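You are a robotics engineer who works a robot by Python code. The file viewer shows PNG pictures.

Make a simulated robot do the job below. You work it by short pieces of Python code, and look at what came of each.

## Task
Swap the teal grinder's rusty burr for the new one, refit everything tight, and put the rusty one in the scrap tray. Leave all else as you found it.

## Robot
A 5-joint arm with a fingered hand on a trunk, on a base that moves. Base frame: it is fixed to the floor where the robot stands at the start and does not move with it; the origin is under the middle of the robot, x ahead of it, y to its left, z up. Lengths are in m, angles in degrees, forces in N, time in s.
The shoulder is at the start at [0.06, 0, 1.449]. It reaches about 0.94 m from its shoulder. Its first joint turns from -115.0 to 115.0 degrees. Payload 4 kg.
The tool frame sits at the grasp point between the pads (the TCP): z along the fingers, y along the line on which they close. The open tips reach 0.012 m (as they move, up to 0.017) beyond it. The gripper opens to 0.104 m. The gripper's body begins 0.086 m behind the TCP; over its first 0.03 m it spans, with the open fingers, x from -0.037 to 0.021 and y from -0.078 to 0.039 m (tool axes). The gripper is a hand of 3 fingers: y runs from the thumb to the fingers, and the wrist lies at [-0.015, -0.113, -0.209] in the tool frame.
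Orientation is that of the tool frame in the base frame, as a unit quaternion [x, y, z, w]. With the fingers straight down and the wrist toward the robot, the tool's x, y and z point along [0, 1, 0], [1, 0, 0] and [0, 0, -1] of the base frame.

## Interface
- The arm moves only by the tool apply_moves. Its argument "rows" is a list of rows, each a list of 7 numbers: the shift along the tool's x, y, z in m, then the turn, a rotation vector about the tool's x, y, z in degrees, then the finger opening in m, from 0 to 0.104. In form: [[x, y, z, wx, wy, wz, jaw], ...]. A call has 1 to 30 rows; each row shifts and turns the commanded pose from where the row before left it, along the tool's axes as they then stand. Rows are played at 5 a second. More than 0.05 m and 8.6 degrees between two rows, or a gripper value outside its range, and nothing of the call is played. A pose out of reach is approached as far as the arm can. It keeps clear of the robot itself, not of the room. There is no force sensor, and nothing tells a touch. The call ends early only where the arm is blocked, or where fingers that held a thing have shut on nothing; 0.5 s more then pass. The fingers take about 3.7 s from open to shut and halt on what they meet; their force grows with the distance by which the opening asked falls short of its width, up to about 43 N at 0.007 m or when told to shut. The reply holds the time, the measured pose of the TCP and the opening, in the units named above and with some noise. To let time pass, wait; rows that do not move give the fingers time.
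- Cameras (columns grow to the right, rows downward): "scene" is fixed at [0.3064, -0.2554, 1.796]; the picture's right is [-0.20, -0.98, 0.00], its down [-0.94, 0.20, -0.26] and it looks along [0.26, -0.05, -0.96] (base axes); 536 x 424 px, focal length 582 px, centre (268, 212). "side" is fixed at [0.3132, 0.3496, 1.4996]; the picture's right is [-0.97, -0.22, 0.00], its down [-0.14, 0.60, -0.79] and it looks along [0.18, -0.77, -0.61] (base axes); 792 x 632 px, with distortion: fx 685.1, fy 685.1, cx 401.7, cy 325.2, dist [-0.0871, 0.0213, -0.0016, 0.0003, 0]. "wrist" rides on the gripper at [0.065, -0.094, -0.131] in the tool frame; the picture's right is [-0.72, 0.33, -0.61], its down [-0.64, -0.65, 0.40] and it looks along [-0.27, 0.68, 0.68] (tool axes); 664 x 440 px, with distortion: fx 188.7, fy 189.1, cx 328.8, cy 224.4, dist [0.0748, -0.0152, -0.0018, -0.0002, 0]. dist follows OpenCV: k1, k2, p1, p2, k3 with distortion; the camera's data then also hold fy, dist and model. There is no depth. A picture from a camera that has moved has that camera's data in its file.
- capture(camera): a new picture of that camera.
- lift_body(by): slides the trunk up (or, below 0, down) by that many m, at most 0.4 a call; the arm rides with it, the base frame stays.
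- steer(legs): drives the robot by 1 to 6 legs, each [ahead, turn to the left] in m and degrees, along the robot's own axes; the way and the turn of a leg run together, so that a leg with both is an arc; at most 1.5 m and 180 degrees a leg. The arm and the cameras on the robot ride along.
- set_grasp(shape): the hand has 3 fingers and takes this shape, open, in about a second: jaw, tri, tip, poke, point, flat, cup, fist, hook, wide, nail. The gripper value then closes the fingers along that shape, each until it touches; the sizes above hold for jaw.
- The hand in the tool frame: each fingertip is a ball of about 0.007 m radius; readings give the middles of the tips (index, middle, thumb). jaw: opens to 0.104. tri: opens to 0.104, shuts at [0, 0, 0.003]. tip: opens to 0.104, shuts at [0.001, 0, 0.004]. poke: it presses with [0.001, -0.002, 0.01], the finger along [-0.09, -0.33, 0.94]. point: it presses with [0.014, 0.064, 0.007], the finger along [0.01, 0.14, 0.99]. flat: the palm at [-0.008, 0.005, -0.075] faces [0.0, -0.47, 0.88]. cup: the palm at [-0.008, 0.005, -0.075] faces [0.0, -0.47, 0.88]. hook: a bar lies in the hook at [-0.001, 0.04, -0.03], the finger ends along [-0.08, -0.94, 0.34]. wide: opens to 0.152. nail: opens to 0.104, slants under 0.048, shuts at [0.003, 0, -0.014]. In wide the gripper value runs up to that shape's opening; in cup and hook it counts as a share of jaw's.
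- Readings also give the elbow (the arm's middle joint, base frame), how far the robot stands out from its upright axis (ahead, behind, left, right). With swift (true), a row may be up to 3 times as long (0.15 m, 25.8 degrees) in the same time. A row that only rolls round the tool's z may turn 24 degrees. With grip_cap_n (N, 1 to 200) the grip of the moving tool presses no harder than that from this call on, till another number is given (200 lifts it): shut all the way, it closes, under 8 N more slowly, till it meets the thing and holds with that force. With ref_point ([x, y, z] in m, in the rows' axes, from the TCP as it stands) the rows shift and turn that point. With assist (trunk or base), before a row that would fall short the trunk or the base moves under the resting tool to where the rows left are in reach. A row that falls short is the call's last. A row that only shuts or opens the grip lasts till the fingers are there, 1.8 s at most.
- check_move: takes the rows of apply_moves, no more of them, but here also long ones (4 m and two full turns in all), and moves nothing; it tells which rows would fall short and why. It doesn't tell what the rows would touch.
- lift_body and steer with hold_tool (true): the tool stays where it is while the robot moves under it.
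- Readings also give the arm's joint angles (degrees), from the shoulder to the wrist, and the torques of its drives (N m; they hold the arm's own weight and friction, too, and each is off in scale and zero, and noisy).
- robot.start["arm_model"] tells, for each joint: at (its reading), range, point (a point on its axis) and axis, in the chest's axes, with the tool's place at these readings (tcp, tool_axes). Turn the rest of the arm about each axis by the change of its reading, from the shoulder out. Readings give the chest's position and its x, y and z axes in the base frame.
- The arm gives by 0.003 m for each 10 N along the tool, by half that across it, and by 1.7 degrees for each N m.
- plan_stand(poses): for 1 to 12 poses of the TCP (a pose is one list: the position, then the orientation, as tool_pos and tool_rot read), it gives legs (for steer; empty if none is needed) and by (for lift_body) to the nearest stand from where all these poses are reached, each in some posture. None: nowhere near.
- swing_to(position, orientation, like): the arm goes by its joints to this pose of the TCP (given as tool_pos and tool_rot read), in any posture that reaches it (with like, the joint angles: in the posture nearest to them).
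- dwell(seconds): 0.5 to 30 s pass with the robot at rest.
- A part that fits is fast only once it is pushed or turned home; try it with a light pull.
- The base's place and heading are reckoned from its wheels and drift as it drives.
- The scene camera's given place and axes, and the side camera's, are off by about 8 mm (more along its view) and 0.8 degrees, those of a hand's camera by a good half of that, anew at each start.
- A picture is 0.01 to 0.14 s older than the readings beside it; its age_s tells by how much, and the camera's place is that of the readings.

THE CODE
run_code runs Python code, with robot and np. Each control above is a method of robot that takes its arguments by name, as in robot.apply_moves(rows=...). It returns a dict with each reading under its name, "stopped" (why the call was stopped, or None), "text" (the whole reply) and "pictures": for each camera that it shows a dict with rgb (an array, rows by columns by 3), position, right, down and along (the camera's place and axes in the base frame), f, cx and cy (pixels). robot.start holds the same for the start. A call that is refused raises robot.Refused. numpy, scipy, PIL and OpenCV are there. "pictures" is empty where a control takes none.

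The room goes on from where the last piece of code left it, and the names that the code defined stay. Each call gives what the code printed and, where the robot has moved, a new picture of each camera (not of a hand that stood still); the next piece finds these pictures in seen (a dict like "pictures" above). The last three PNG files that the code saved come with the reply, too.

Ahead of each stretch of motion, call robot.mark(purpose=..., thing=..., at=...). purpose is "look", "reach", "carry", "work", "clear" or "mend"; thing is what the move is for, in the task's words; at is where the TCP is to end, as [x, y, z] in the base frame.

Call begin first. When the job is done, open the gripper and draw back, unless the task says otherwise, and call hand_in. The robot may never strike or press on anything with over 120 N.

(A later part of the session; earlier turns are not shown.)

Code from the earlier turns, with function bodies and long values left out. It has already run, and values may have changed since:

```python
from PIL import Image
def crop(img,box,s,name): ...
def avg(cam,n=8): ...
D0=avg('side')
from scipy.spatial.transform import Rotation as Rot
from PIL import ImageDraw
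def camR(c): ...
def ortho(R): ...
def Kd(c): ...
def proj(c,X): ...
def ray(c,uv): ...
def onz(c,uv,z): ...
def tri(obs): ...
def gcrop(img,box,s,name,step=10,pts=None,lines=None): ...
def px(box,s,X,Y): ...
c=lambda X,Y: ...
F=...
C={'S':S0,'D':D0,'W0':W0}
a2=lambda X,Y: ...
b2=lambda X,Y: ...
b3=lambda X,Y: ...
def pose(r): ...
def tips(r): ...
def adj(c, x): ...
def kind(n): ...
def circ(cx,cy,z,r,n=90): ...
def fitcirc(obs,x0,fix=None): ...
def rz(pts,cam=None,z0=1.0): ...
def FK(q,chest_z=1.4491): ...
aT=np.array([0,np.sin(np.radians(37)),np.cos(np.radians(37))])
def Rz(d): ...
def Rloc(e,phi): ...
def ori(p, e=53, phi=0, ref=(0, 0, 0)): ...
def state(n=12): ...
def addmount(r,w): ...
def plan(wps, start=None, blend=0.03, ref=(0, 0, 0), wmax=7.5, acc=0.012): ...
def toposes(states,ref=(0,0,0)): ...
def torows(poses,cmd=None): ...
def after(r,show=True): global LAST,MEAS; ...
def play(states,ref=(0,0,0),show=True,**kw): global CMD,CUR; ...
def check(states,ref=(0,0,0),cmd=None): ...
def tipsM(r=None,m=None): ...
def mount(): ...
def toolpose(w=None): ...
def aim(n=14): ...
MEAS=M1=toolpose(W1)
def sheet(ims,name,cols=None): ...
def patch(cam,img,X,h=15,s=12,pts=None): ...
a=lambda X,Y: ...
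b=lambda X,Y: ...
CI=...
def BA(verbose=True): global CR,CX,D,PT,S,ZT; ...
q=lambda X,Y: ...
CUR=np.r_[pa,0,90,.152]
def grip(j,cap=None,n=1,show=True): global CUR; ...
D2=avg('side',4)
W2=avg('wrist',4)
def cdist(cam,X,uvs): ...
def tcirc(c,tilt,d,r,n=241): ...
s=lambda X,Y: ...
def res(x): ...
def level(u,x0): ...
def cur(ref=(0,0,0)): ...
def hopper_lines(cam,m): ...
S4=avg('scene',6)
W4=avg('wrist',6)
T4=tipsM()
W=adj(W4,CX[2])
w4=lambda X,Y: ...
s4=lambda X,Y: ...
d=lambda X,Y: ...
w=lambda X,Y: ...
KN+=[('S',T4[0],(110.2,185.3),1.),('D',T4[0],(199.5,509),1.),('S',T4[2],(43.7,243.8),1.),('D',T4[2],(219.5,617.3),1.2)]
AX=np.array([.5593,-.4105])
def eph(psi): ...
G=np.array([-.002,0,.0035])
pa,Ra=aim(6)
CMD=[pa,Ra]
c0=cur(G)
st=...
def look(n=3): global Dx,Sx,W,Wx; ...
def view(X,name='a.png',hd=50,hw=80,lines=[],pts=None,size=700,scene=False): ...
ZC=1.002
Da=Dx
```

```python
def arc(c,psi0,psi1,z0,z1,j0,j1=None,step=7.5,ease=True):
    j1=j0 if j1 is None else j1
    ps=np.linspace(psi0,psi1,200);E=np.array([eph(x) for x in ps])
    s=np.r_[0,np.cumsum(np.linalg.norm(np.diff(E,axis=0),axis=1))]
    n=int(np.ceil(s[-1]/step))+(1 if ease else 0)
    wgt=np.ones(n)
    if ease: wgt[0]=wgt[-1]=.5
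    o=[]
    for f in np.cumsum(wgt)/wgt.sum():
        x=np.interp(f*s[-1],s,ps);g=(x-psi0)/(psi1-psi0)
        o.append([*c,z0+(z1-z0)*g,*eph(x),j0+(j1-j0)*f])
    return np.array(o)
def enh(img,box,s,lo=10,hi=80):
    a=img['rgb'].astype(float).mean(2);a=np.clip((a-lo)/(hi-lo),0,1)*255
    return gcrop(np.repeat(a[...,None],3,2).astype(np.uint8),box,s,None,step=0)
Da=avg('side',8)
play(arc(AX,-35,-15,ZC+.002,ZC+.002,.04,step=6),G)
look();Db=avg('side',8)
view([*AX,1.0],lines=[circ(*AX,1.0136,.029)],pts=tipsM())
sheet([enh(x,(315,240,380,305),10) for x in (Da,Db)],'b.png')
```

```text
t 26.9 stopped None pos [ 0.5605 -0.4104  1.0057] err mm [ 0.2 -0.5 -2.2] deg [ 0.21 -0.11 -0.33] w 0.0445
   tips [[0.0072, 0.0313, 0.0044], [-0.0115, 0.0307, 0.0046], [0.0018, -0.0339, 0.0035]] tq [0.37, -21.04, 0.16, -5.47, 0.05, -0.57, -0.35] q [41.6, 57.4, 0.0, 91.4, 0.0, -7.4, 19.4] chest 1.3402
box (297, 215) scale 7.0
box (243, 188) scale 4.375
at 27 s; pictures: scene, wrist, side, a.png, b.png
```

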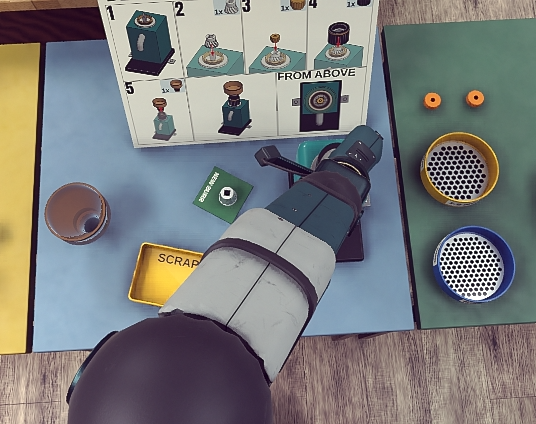

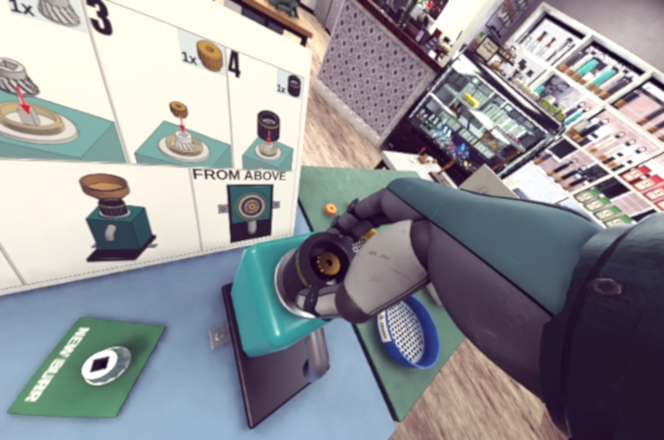

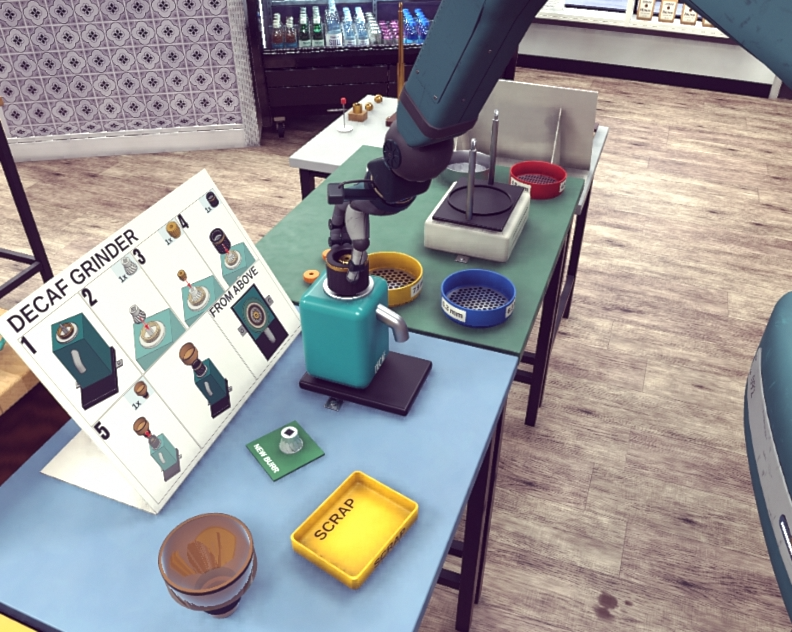

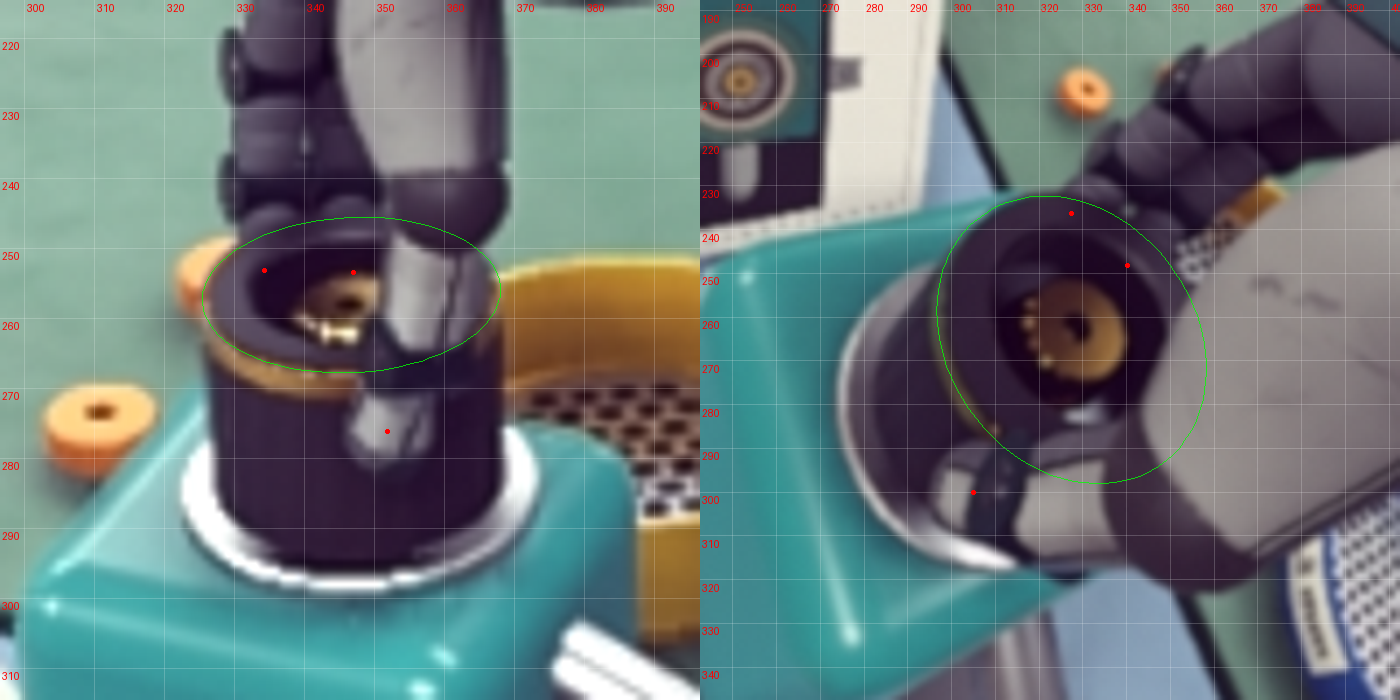

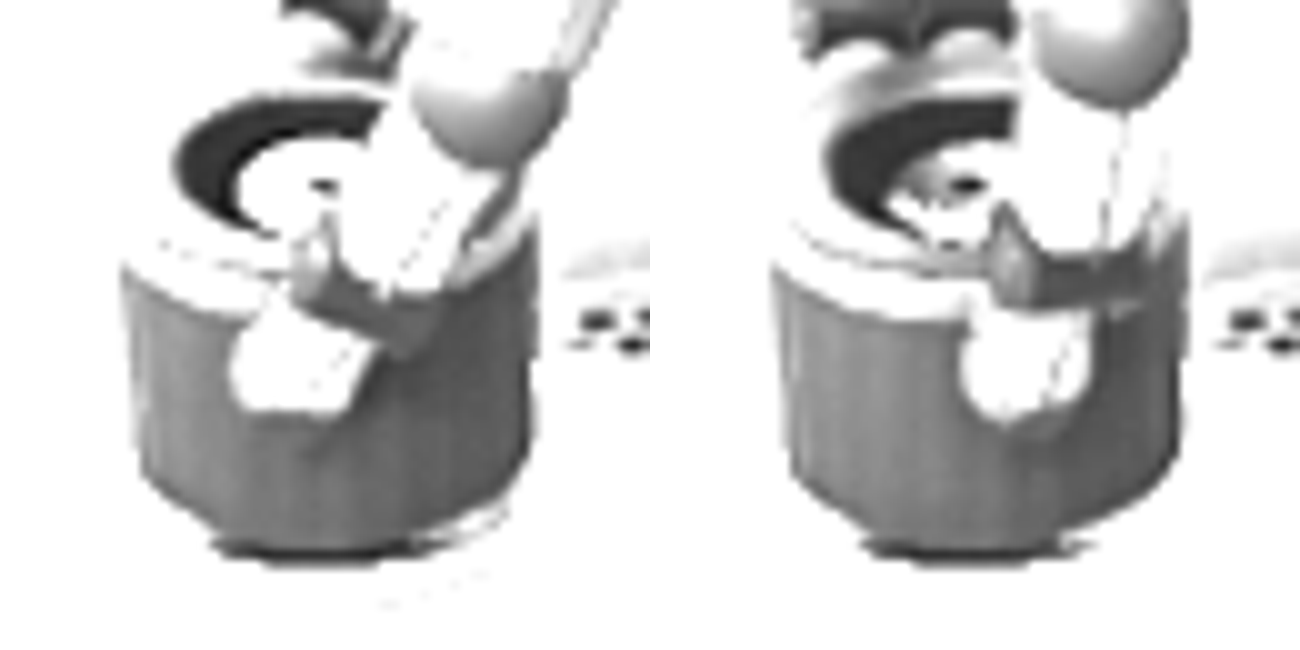

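```python
from scipy.ndimage import map_coordinates,gaussian_filter1d
def unwrap(cam,img,r,zs,angs,c=None):
    c=AX if c is None else c
    A,Z=np.meshgrid(np.radians(angs),zs)
    U=proj(cam,np.c_[c[0]+r*np.cos(A.ravel()),c[1]+r*np.sin(A.ravel()),Z.ravel()])
    return map_coordinates(img['rgb'].astype(float).mean(2),[U[:,1],U[:,0]],order=3).reshape(A.shape)
def plot(curves,x,name,h=500,w=1200):
    im=Image.new('RGB',(w,h),'white');d=ImageDraw.Draw(im)
    lo=min(c.min() for c in curves);hi=max(c.max() for c in curves)
    for t in x[::max(1,len(x)//12)]:
        X=(t-x[0])/(x[-1]-x[0])*w;d.line([(X,0),(X,h)],fill=(220,220,220));d.text((X+2,2),'%.4g'%t,fill='black')
    for c,col in zip(curves,['red','blue','green','orange','purple','black','cyan']):
        d.line(list(zip((x-x[0])/(x[-1]-x[0])*w,h-10-(c-lo)/(hi-lo)*(h-30))),fill=col,width=2)
    im.save(name)
angs=np.arange(50,166,.5)
def ribs(img,z0=.973,z1=.986):
    u=unwrap(D,img,.0285,np.linspace(z0,z1,20),angs).mean(0); return u-gaussian_filter1d(u,14)
cs=[ribs(x) for x in (D0,Da,Db)];plot(cs,angs,'a.png')
for c_ in cs:
    Ns=np.arange(10,50);f=np.array([np.sum(c_*np.hanning(len(c_))*np.exp(-1j*n*np.radians(angs))) for n in Ns]);i=np.argmax(abs(f));print(Ns[i],abs(f[i]).round(1),[(n,round(-np.degrees(np.angle(f[n-10]))/n,1)) for n in (20,24,28,30,32,36)])
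```

```text
23 65.3 [(20, np.float64(-1.9)), (24, np.float64(1.4)), (28, np.float64(4.3)), (30, np.float64(-0.3)), (32, np.float64(5.6)), (36, np.float64(1.0))]
24 52.1 [(20, np.float64(-0.6)), (24, np.float64(1.9)), (28, np.float64(4.5)), (30, np.float64(-0.7)), (32, np.float64(4.5)), (36, np.float64(-4.9))]
23 52.7 [(20, np.float64(0.4)), (24, np.float64(2.9)), (28, np.float64(6.0)), (30, np.float64(2.1)), (32, np.float64(-1.8)), (36, np.float64(1.1))]
at 27 s; pictures: a.png
```

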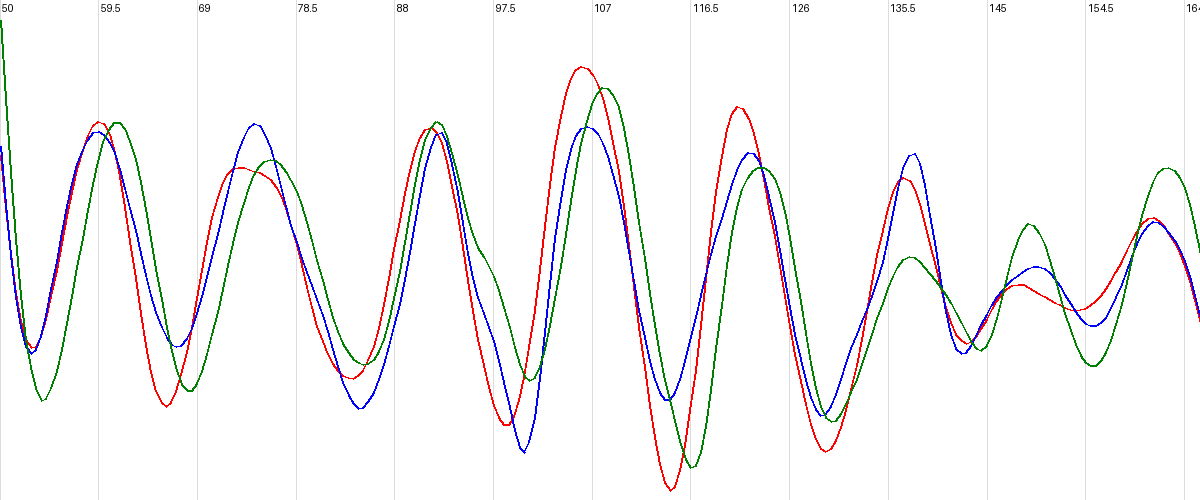

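```python
def ribphase(img=None,z0=.975,z1=.988):
    c_=ribs(img or avg('side',8),z0,z1);f=np.sum(c_*np.hanning(len(c_))*np.exp(-1j*24*np.radians(angs)))
    return round((-np.degrees(np.angle(f))/24)%15,1),round(abs(f),1)
play(arc(AX,-15,7,ZC+.002,ZC+.0025,.04,step=7),G)
look();print(ribphase())
view([*AX,1.0],lines=[circ(*AX,1.0136,.029)],pts=tipsM())
```

```text
t 28.3 stopped None pos [ 0.5618 -0.4072  1.0054] err mm [ 1.2  1.3 -2.4] deg [ 0.11 -0.14 -0.03] w 0.0445
   tips [[0.0065, 0.0299, 0.0038], [-0.01, 0.0325, 0.0046], [-0.0018, -0.034, 0.0028]] tq [0.07, -21.96, 0.17, -6.67, 0.07, -0.75, -0.19] q [39.9, 57.5, 0.0, 89.0, 0.0, -4.0, -8.5] chest 1.3399
(np.float64(1.0), np.float64(56.0))
box (297, 215) scale 7.0
box (244, 189) scale 4.375
at 28 s; pictures: scene, wrist, side, a.png
```

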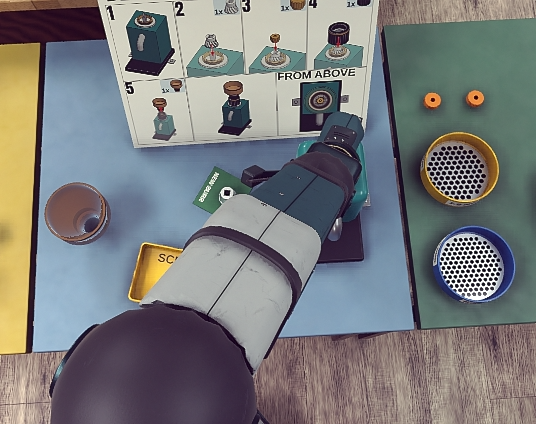

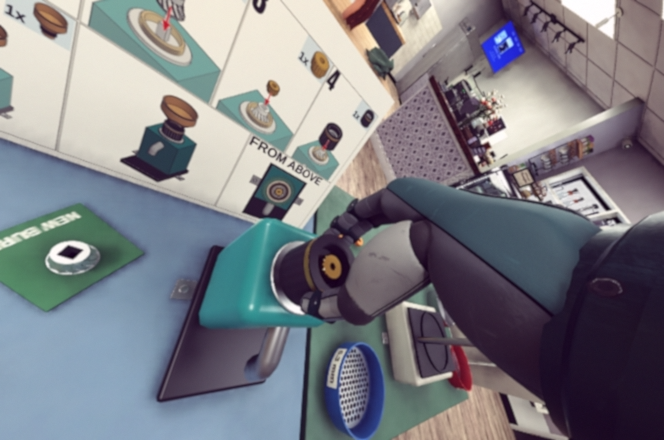

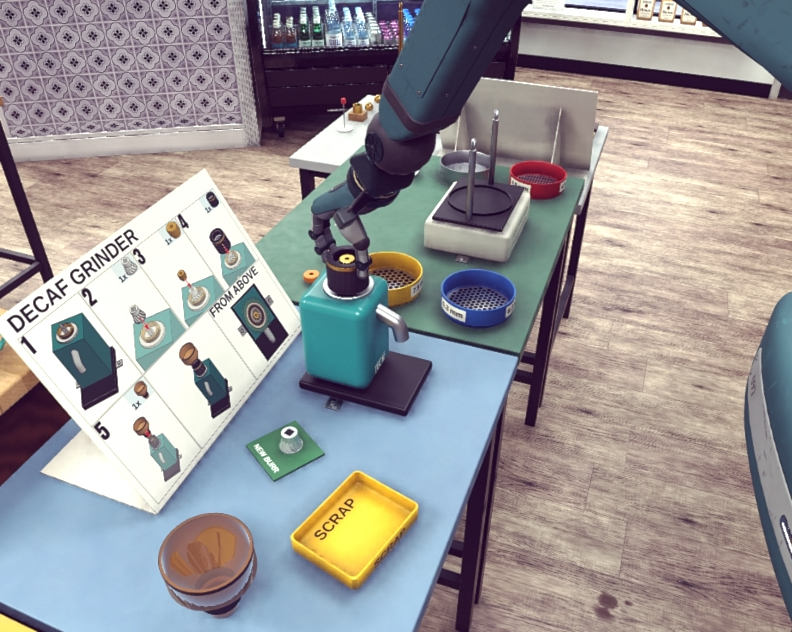

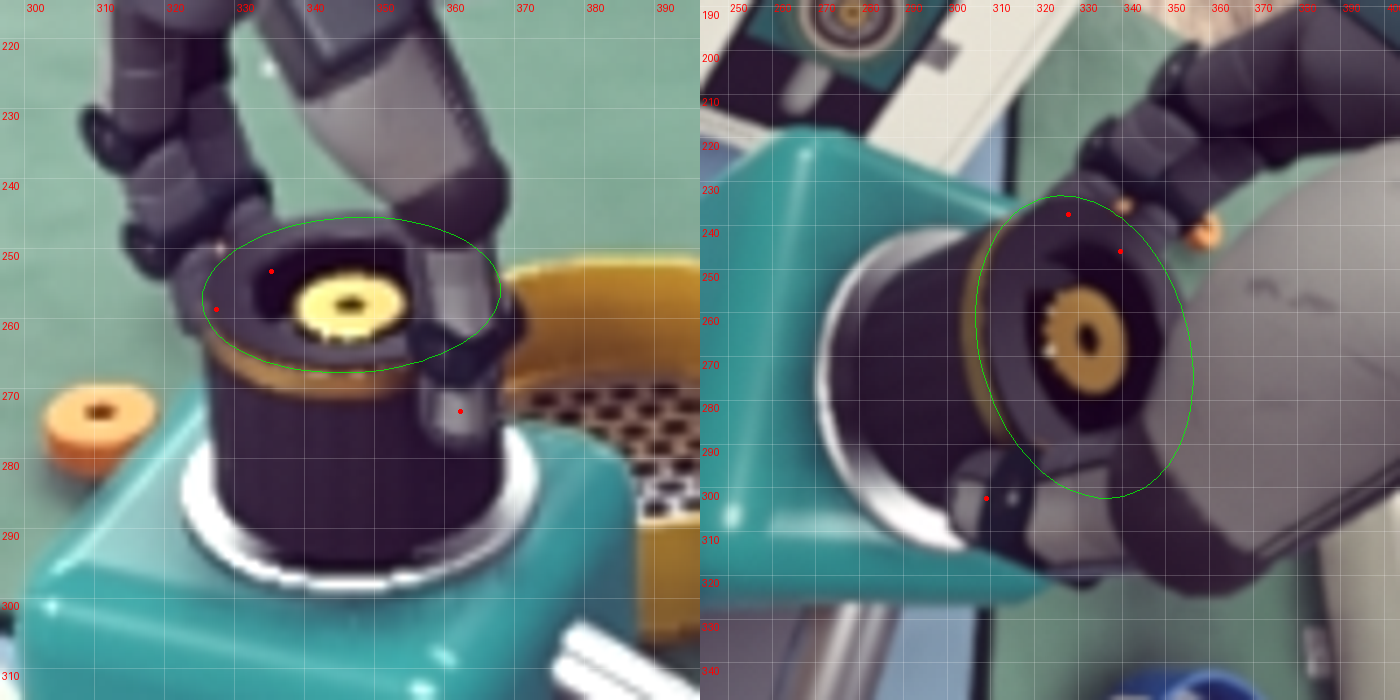

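```python
play(arc(AX,7,40,ZC+.0025,ZC+.003,.04,step=7.5),G)
look();print(ribphase())
view([*AX,1.0],lines=[circ(*AX,1.0136,.029)],pts=tipsM())
def bandz(img=None):
    img=img or avg('side',4);zs=np.arange(.995,1.03,.0002)
    im=dict(img);rgb=img['rgb'].astype(float);im['rgb']=(rgb[...,0]-rgb[...,2])[...,None]
    u=unwrap(D,im,.029,zs,np.arange(70,115,1.)).mean(1);u=np.clip(u-u.max()*.4,0,None)
    return round((u*zs).sum()/u.sum(),5)
print([bandz(x) for x in (D2,Da,Db,Dx)])
```

```text
t 30.4 stopped None pos [ 0.561  -0.4047  1.0061] err mm [ 1.9  2.1 -0.4] deg [0.25 0.01 0.13] w 0.0441
   tips [[0.0065, 0.0299, 0.0038], [-0.0097, 0.0313, 0.0049], [0.0012, -0.0332, 0.0027]] tq [1.9, -18.91, 0.08, -4.75, 0.05, -0.85, -0.36] q [37.3, 57.6, 0.0, 99.5, 0.0, -28.7, -53.3] chest 1.3399
(np.float64(1.7), np.float64(61.4))
box (297, 215) scale 7.0
box (239, 189) scale 4.375
[np.float64(1.0176), np.float64(1.02479), np.float64(1.01098), np.float64(1.01676)]
at 30 s; pictures: scene, wrist, side, a.png
```

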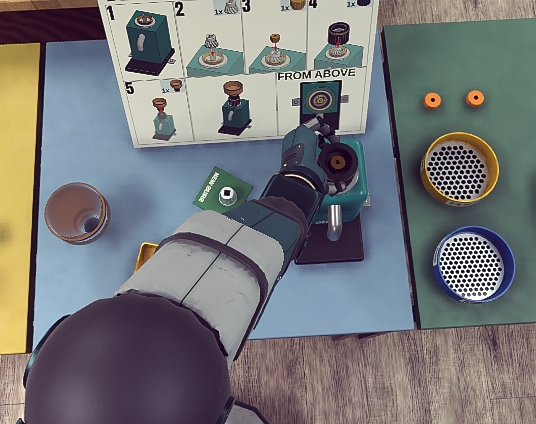

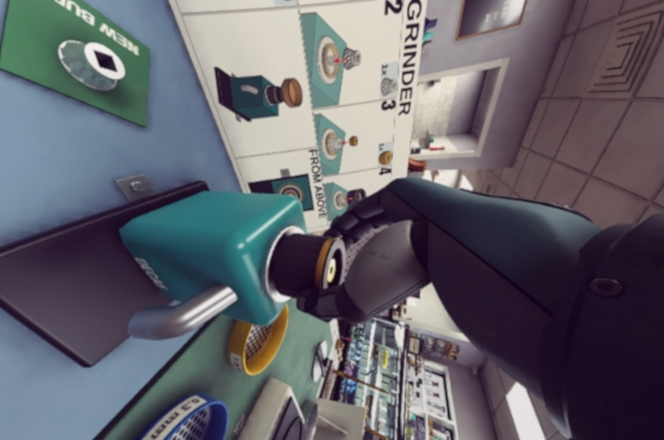

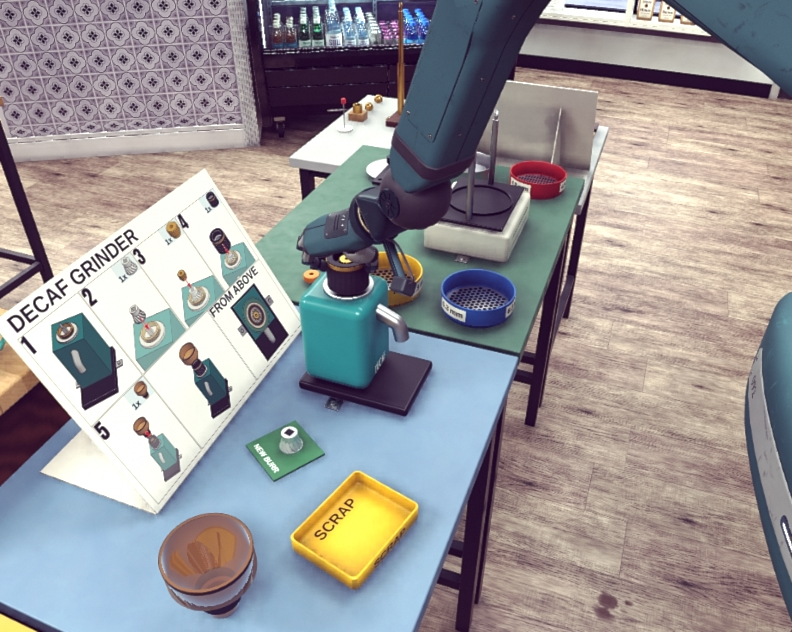

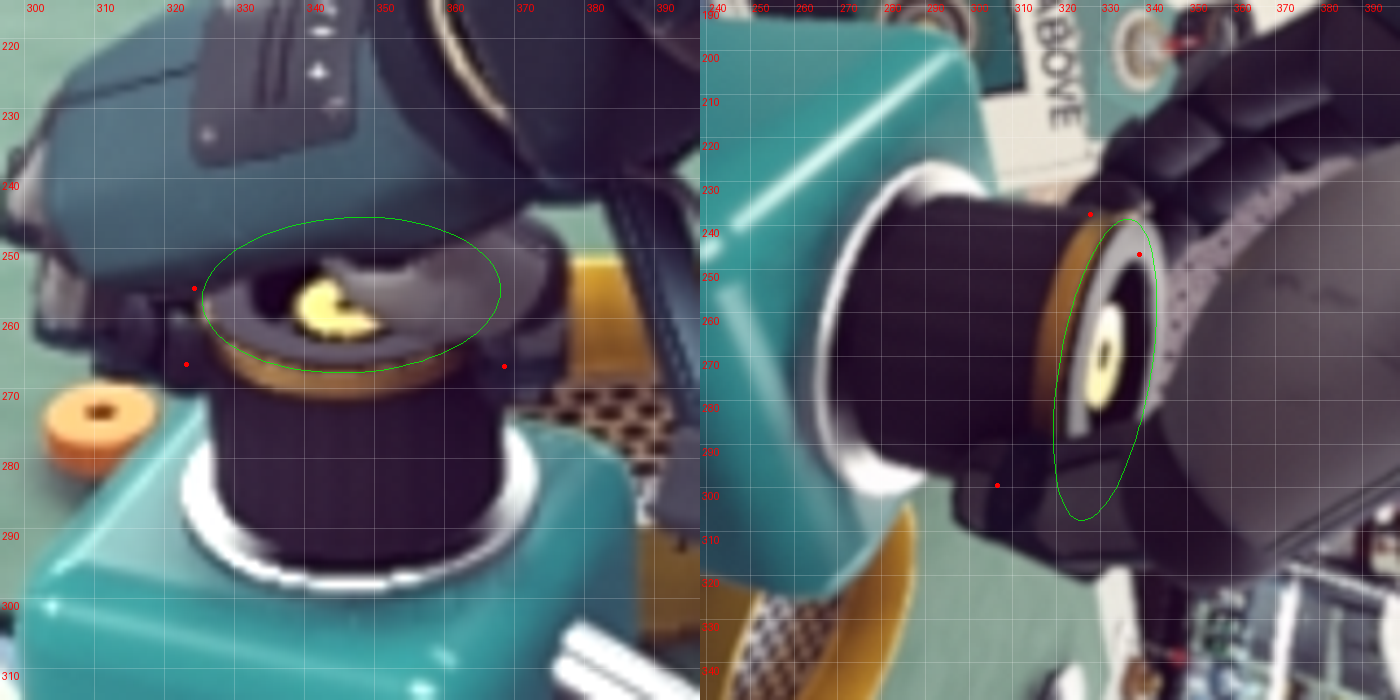

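```python
def bandprof(img,a0=65,a1=95):
    zs=np.arange(1.0,1.019,.0002)
    im=dict(img);rgb=img['rgb'].astype(float);im['rgb']=(rgb[...,0]-rgb[...,2])[...,None]
    return zs,unwrap(D,im,.029,zs,np.arange(a0,a1,1.)).mean(1)
def bandz(img=None):
    zs,u=bandprof(img or avg('side',4));u=np.clip(u-u.max()*.4,0,None)
    return round((u*zs).sum()/u.sum(),5)
Dc=avg('side',12);Wc=avg('wrist',12);Sc=avg('scene',12)
print([bandz(x) for x in (D0,D2,Da,Db,Dc)])
plot([bandprof(x)[1] for x in (D2,Da,Db,Dc)],bandprof(D2)[0],'a.png',h=300)
sheet([enh(D2,(315,240,380,305),8,25,60),enh(Dc,(315,240,380,305),8,25,60),enh(Wc,(255,220,355,320),5.2,15,55)],'b.png')
sheet([enh(S4,(310,135,365,195),10,10,90),enh(Sc,(310,135,365,195),10,10,90)],'c.png')
```

```text
[np.float64(1.0107), np.float64(1.01076), np.float64(1.01088), np.float64(1.01079), np.float64(1.01107)]
at 30 s; pictures: a.png, b.png, c.png
```

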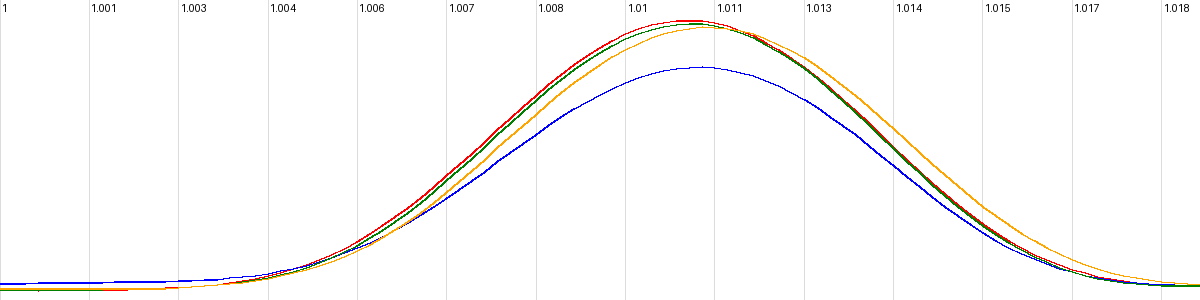

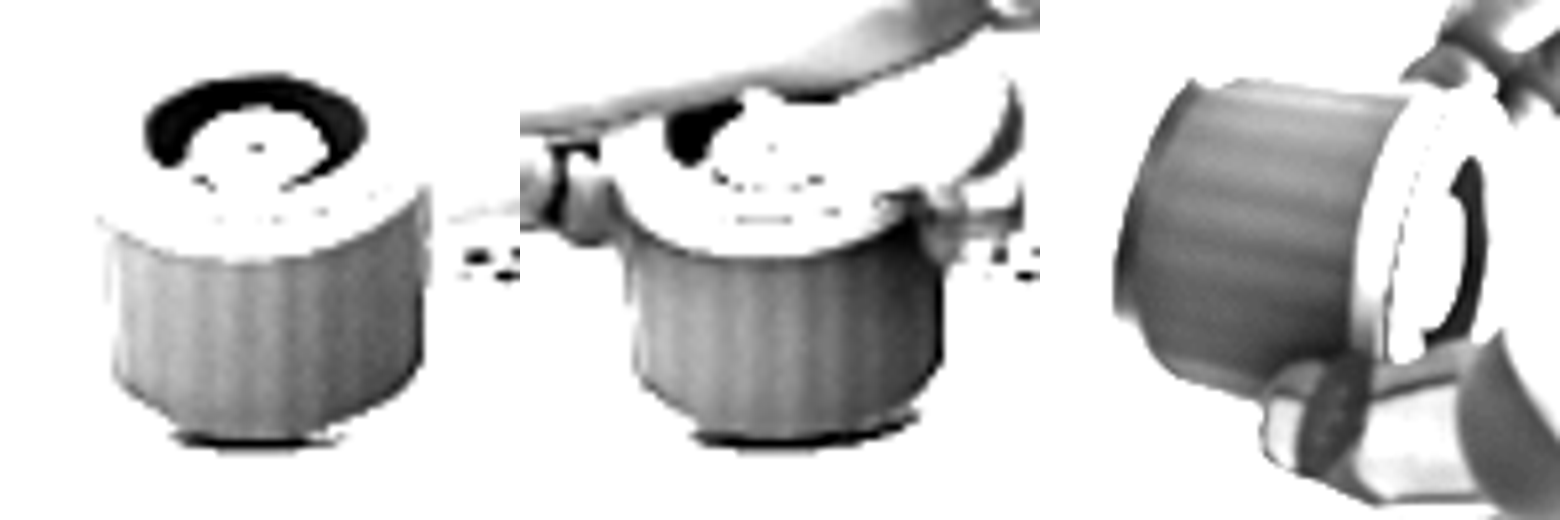

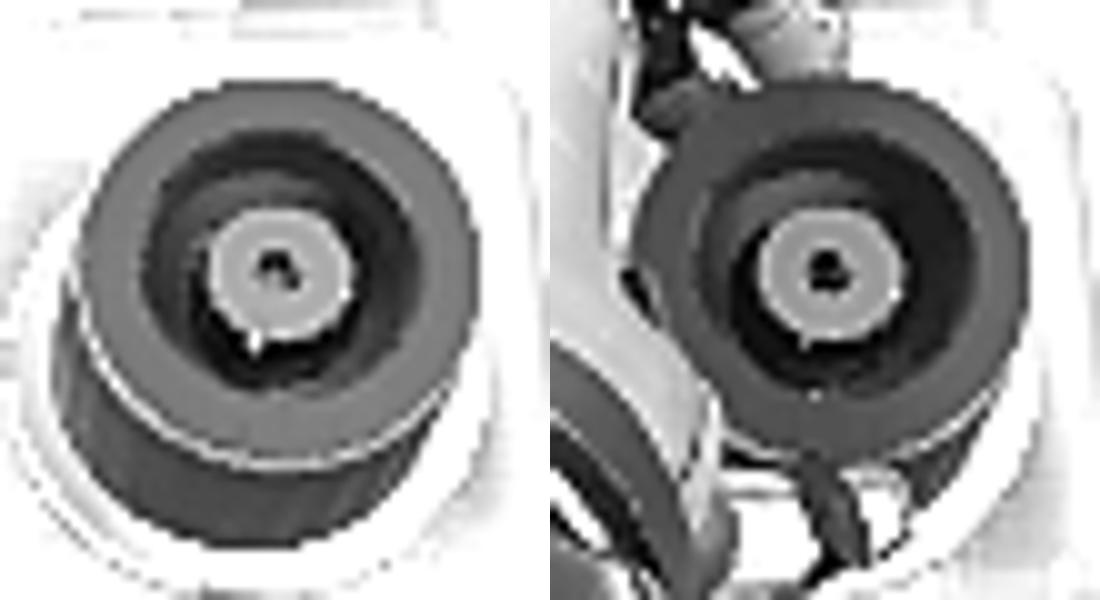

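```python
pa,Ra=aim(6); print('aim',pa-CMD[0],Rot.from_matrix(Ra@CMD[1].T).as_rotvec(degrees=True))
p,R=MEAS; print('axis in tool',R.T@(np.r_[AX,1.004]-p), 'G in base',p+R@G)
print(ribphase(Dc))
st=arc(AX+[.001,.001],40,45,ZC+.003,ZC+.004,0.0,step=5)
play(st,G,grip_cap_n=40)
look();print(ribphase(),bandz())
```

```text
aim [-6.00878566e-05  1.26696514e-04 -9.18159652e-05] [-0.01350953 -0.00031162  0.02986697]
axis in tool [-0.00318443 -0.00199241  0.00521295] G in base [ 0.56119668 -0.40841081  1.00458709]
(np.float64(1.7), np.float64(62.2))
t 31.7 stopped None pos [ 0.5598 -0.4035  1.0047] err mm [ 0.   2.1 -2.1] deg [0.37 0.53 0.24] w 0.0405
   tips [[0.0044, 0.03, 0.0042], [-0.0116, 0.0317, 0.0047], [0.0003, -0.0325, 0.0029]] tq [0.01, -20.88, 0.13, -6.02, 0.03, -1.79, -0.3] q [36.7, 59.3, 0.0, 102.3, 0.0, -39.2, -62.3] chest 1.3399
(np.float64(6.4), np.float64(55.2)) 1.0102
at 32 s; pictures: scene, wrist, side
```

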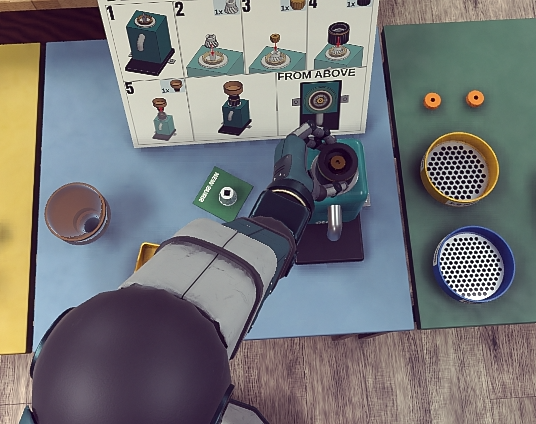

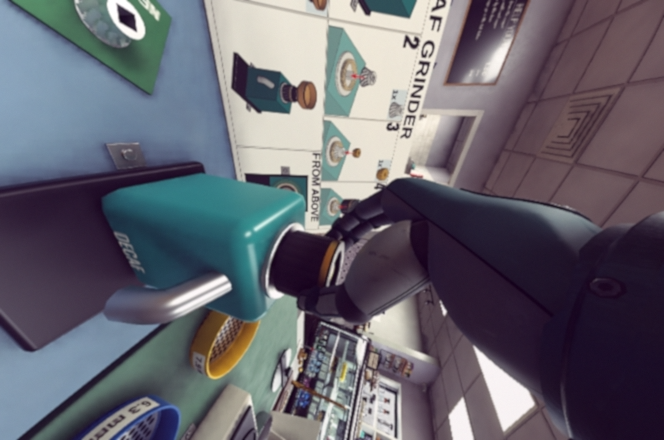

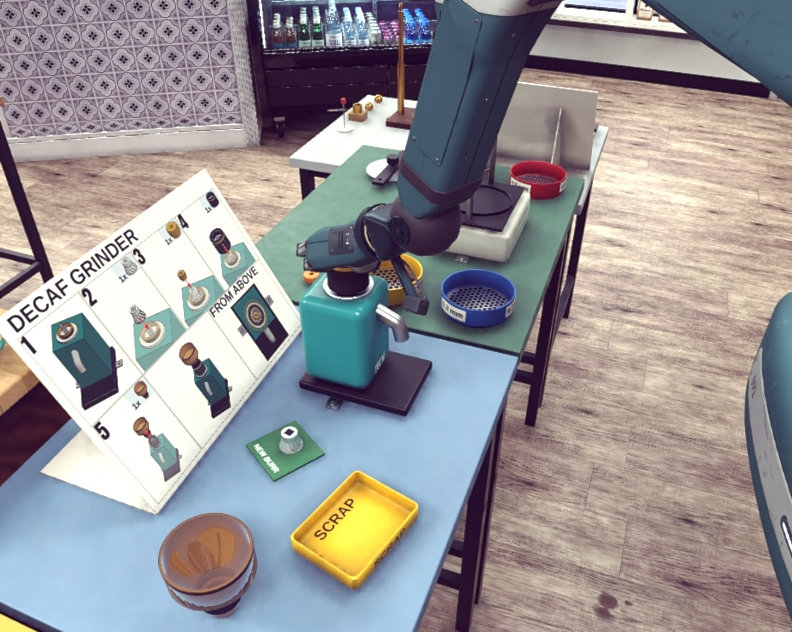

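```python
G=np.array([-.003,-.0015,.0045])
def botz(img):
    zs=np.arange(.962,.985,.0002);u=unwrap(D,img,.0285,zs,np.arange(55,85,1.)).mean(1)
    i=np.argmax(u);lv=(u[i]+u[-1])/2;k=i+np.argmax(u[i:]<lv)
    return round(float(np.interp(lv,[u[k],u[k-1]],[zs[k],zs[k-1]])),5)
def rep(n=6):
    look(n);print('   ribs',ribphase(Dx),'band',bandz(Dx),'bottom',botz(Dx))
print([botz(x) for x in (D0,D2,Da,Db,Dc,Dx)])
def hold(j,ref=None): 
    s=cur(G if ref is None else ref);s[5]=j;return s
def rewind(c,psi0,psi1,z1,jo,jc,cap,show=False):
    s0=hold(jo);A=arc(c,psi0,psi1,s0[2],z1,jo,step=8.2);s1=A[-1].copy();s1[5]=jc
    return play(np.vstack([s0,A,s1]),G,grip_cap_n=cap,show=show)
robot.mark(purpose='work',thing="the grinder's collar",at=[*map(float,AX),1.006])
rewind(AX,45,-42,1.001,.066,0,30,True);rep()
play(arc(AX,-42,0,1.002,1.004,0),G);rep()
view([*AX,1.0],lines=[circ(*AX,1.0136,.029)],pts=tipsM())
```

```text
[0.96559, 0.96559, 0.9656, 0.96559, 0.96558, 0.96562]
t 37.8 stopped None pos [ 0.5589 -0.4109  1.007 ] err mm [0.3 1.2 0.7] deg [ 0.09  0.11 -0.05] w 0.046
   tips [[0.0062, 0.0303, 0.0047], [-0.0124, 0.0305, 0.0041], [0.0001, -0.0348, 0.0037]] tq [0.09, -18.58, 0.13, -3.38, 0.07, -0.62, -0.12] q [42.9, 60.4, 0.0, 101.5, 0.0, -35.9, 57.0] chest 1.3399
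   ribs (np.float64(7.0), np.float64(58.2)) band 1.01143 bottom 0.96559
t 40.3 stopped None pos [ 0.5642 -0.4081  1.0086] err mm [1.8 1.1 0.1] deg [ 0.05 -0.06  0.08] w 0.0435
   tips [[0.0064, 0.0298, 0.0039], [-0.0106, 0.0308, 0.004], [-0.001, -0.0336, 0.0032]] tq [-1.7, -19.66, 0.04, -5.58, 0.07, -0.5, -0.06] q [40.4, 57.3, 0.0, 89.1, 0.0, -3.5, 0.0] chest 1.3399
   ribs (np.float64(6.1), np.float64(67.2)) band 1.01131 bottom 0.96558
box (297, 215) scale 7.0
box (242, 192) scale 4.375
at 40 s; pictures: scene, wrist, side, a.png
```

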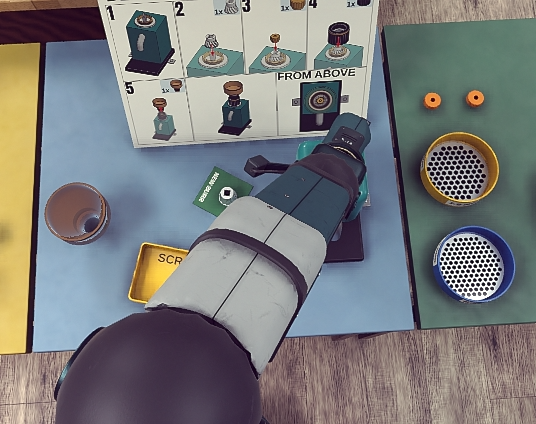

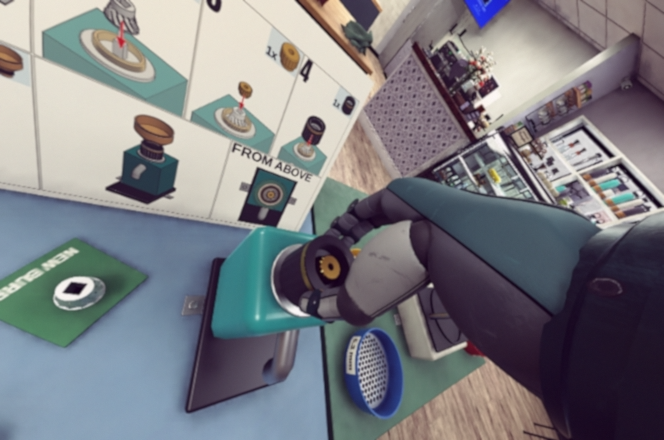

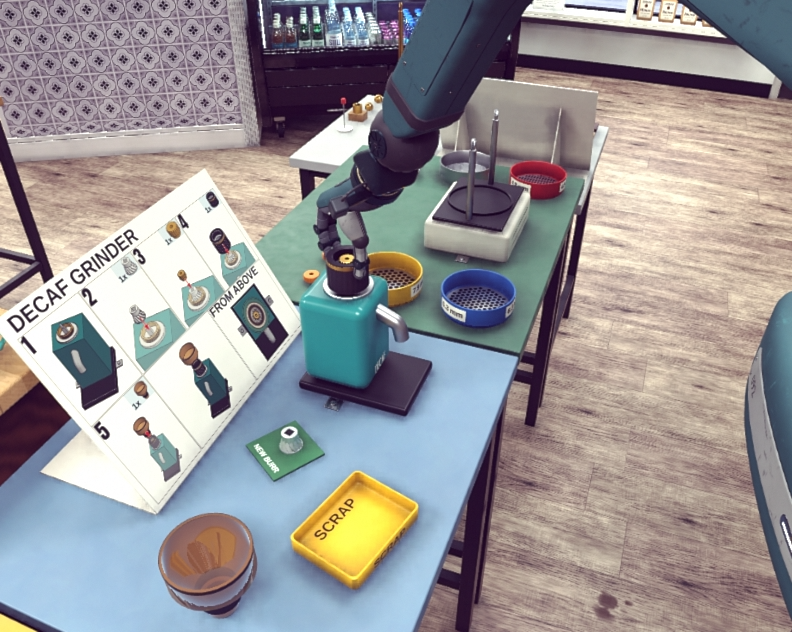

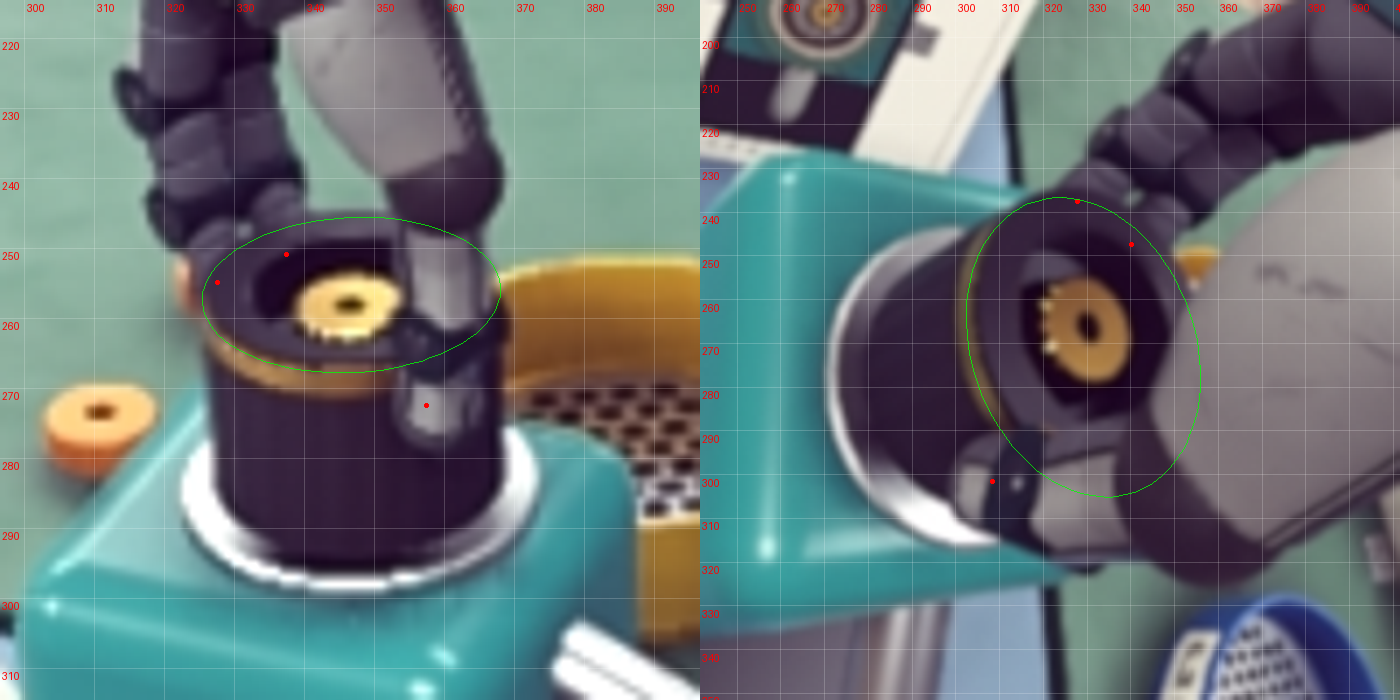

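```python
Dd=avg('side',12)
zs=np.arange(.96,.985,.0002)
def botz(img):
    o=[]
    for a0_,a1_ in [(40,62),(155,175)]:
        u=unwrap(D,img,.0285,zs,np.arange(a0_,a1_,1.)).mean(1)
        g=-np.gradient(u);g=np.clip(g-.5*g.max(),0,None);o.append(round(float((g*zs).sum()/g.sum()),5))
    return o
print([botz(x) for x in (D0,D2,Da,Db,Dc,Dd)])
plot([unwrap(D,x,.0285,zs,np.arange(40,62,1.)).mean(1) for x in (D2,Da,Db,Dc,Dd)],zs,'a.png',h=300)
sheet([gcrop(x['rgb'],(315,240,380,305),10,None) for x in (D2,Dd)],'b.png')
```

```text
[[0.96913, 0.96866], [0.96919, 0.96874], [0.96911, 0.96412], [0.9692, 0.96855], [0.96946, 0.96551], [0.96953, 0.96968]]
at 40 s; pictures: a.png, b.png
```

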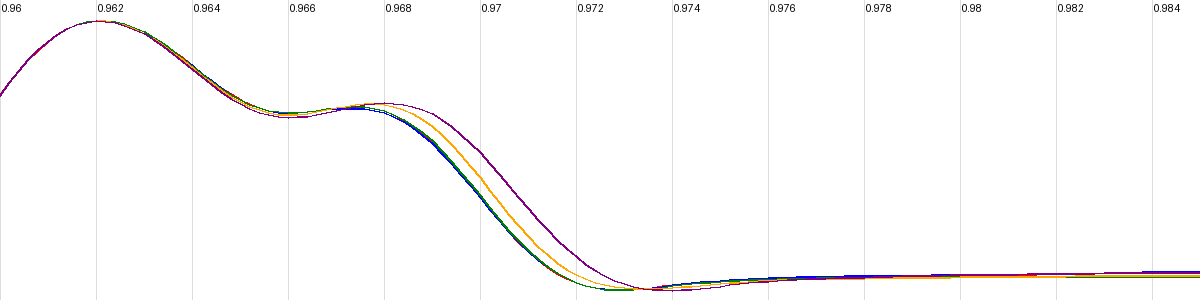

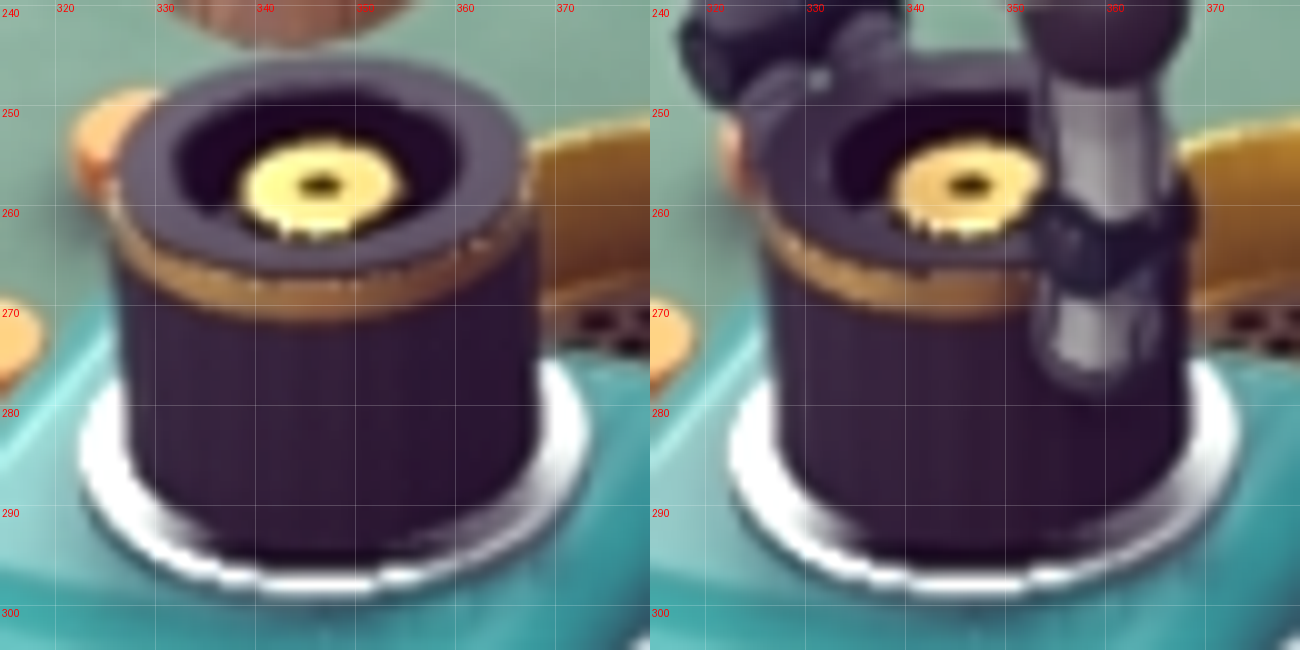

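```python
def botz(img):
    zs=np.arange(.9675,.99,.0002);u=unwrap(D,img,.0285,zs,np.arange(40,62,1.)).mean(1)
    lv=105;k=np.max(np.nonzero(u>lv)[0]) if (u>lv).any() else 0
    if k>=len(u)-1: return 1.
    return round(float(np.interp(lv,[u[k+1],u[k]],[zs[k+1],zs[k]])),5)
def edges(img):
    a=img['rgb'].astype(float).mean(2);o=[]
    for rows,x0,x1,sg in [((279,283),324,333,-1),((277,281),364,373,1)]:
        u=a[rows[0]:rows[1],x0:x1].mean(0);g=np.clip(sg*np.diff(u),0,None);o.append(round(float((g*(np.arange(x0,x1-1)+.5)).sum()/max(g.sum(),1e-6)),2))
    return np.array(o)
E0=edges(D2);B0=botz(D2);print(E0,B0,edges(Dd),botz(Dd))
TURN=124.
def okcollar():
    look(6);e=edges(Dx)-E0;b=(botz(Dx)-B0)*1000
    print('   turn',TURN,'ribs',ribphase(Dx),'edges',e.round(2),'rise',round(b,2),'expected',round(TURN/180,2))
    return np.abs(e).max()<.6 and abs(b-TURN/180)<.9
def unscrew_collar(n):
    global TURN
    for i in range(n):
        z=1.001+TURN/180000
        if abs(CUR[4])<1:
            play(arc(AX,0,42,cur(G)[2],max(cur(G)[2],z+.002)+.0005,0,step=8),G);TURN+=45
        else:
            rewind(AX,42,-42,z,.064,0,30)
            play(arc(AX,-42,0,z,z+.002,0,step=8),G);TURN+=44
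        if not okcollar(): print('changed');break
unscrew_collar(4)
view([*AX,1.0],lines=[circ(*AX,1.0136+TURN/180000,.029)],pts=tipsM())
```

```text
[327.2  368.51] 0.9702 [327.27 368.56] 0.97102
t 42.6 stopped None pos [ 0.5608 -0.4032  1.006 ] err mm [0.5 2.  0.3] deg [ 0.11 -0.02  0.06] w 0.0429
   tips [[0.0058, 0.0298, 0.0042], [-0.0106, 0.0308, 0.004], [0.0001, -0.035, 0.0031]] tq [1.08, -16.2, 0.19, -2.68, 0.06, -0.16, -0.23] q [36.9, 58.0, 0.0, 100.8, 0.0, -32.9, -56.6] chest 1.3406
   turn 169.0 ribs (np.float64(3.6), np.float64(63.0)) edges [ 0.02 -0.02] rise 1.13 expected 0.94
t 50.4 stopped None pos [ 0.562  -0.4076  1.0074] err mm [-0.4  1.6 -1. ] deg [ 0.18 -0.13 -0.18] w 0.0427
   tips [[0.0063, 0.0302, 0.0044], [-0.0123, 0.0313, 0.0043], [-0.0011, -0.0334, 0.0033]] tq [-1.12, -19.58, 0.11, -6.77, 0.05, -0.9, -0.11] q [40.4, 57.4, 0.0, 89.0, 0.0, -3.5, 0.3] chest 1.3406
   turn 213.0 ribs (np.float64(2.8), np.float64(52.9)) edges [-0.03 -0.04] rise 1.26 expected 1.18
t 52.7 stopped None pos [ 0.5602 -0.4034  1.0062] err mm [-0.1  1.8  0.2] deg [ 0.37 -0.12 -0.1 ] w 0.0425
   tips [[0.0063, 0.0302, 0.0044], [-0.0123, 0.0313, 0.0043], [0.0004, -0.034, 0.0032]] tq [-0.05, -17.76, 0.14, -4.99, 0.04, -0.74, -0.19] q [36.9, 58.0, 0.0, 100.7, 0.0, -32.6, -56.4] chest 1.3407
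   turn 258.0 ribs (np.float64(2.0), np.float64(61.0)) edges [-0.02  0.  ] rise 1.56 expected 1.43
t 60.5 stopped None pos [ 0.5631 -0.4095  1.0076] err mm [ 0.7 -0.3 -1.4] deg [ 0.17 -0.05 -0.16] w 0.0437
   tips [[0.0071, 0.0293, 0.0034], [-0.0107, 0.031, 0.0041], [-0.001, -0.0348, 0.0025]] tq [-2.39, -20.5, 0.13, -6.34, 0.05, -1.04, -0.06] q [40.4, 57.5, 0.0, 88.8, 0.0, -3.3, 0.3] chest 1.3407
   turn 302.0 ribs (np.float64(2.6), np.float64(53.3)) edges [-0.02 -0.03] rise 1.65 expected 1.68
box (297, 215) scale 7.0
box (242, 191) scale 4.375
at 60 s; pictures: scene, wrist, side, a.png
```

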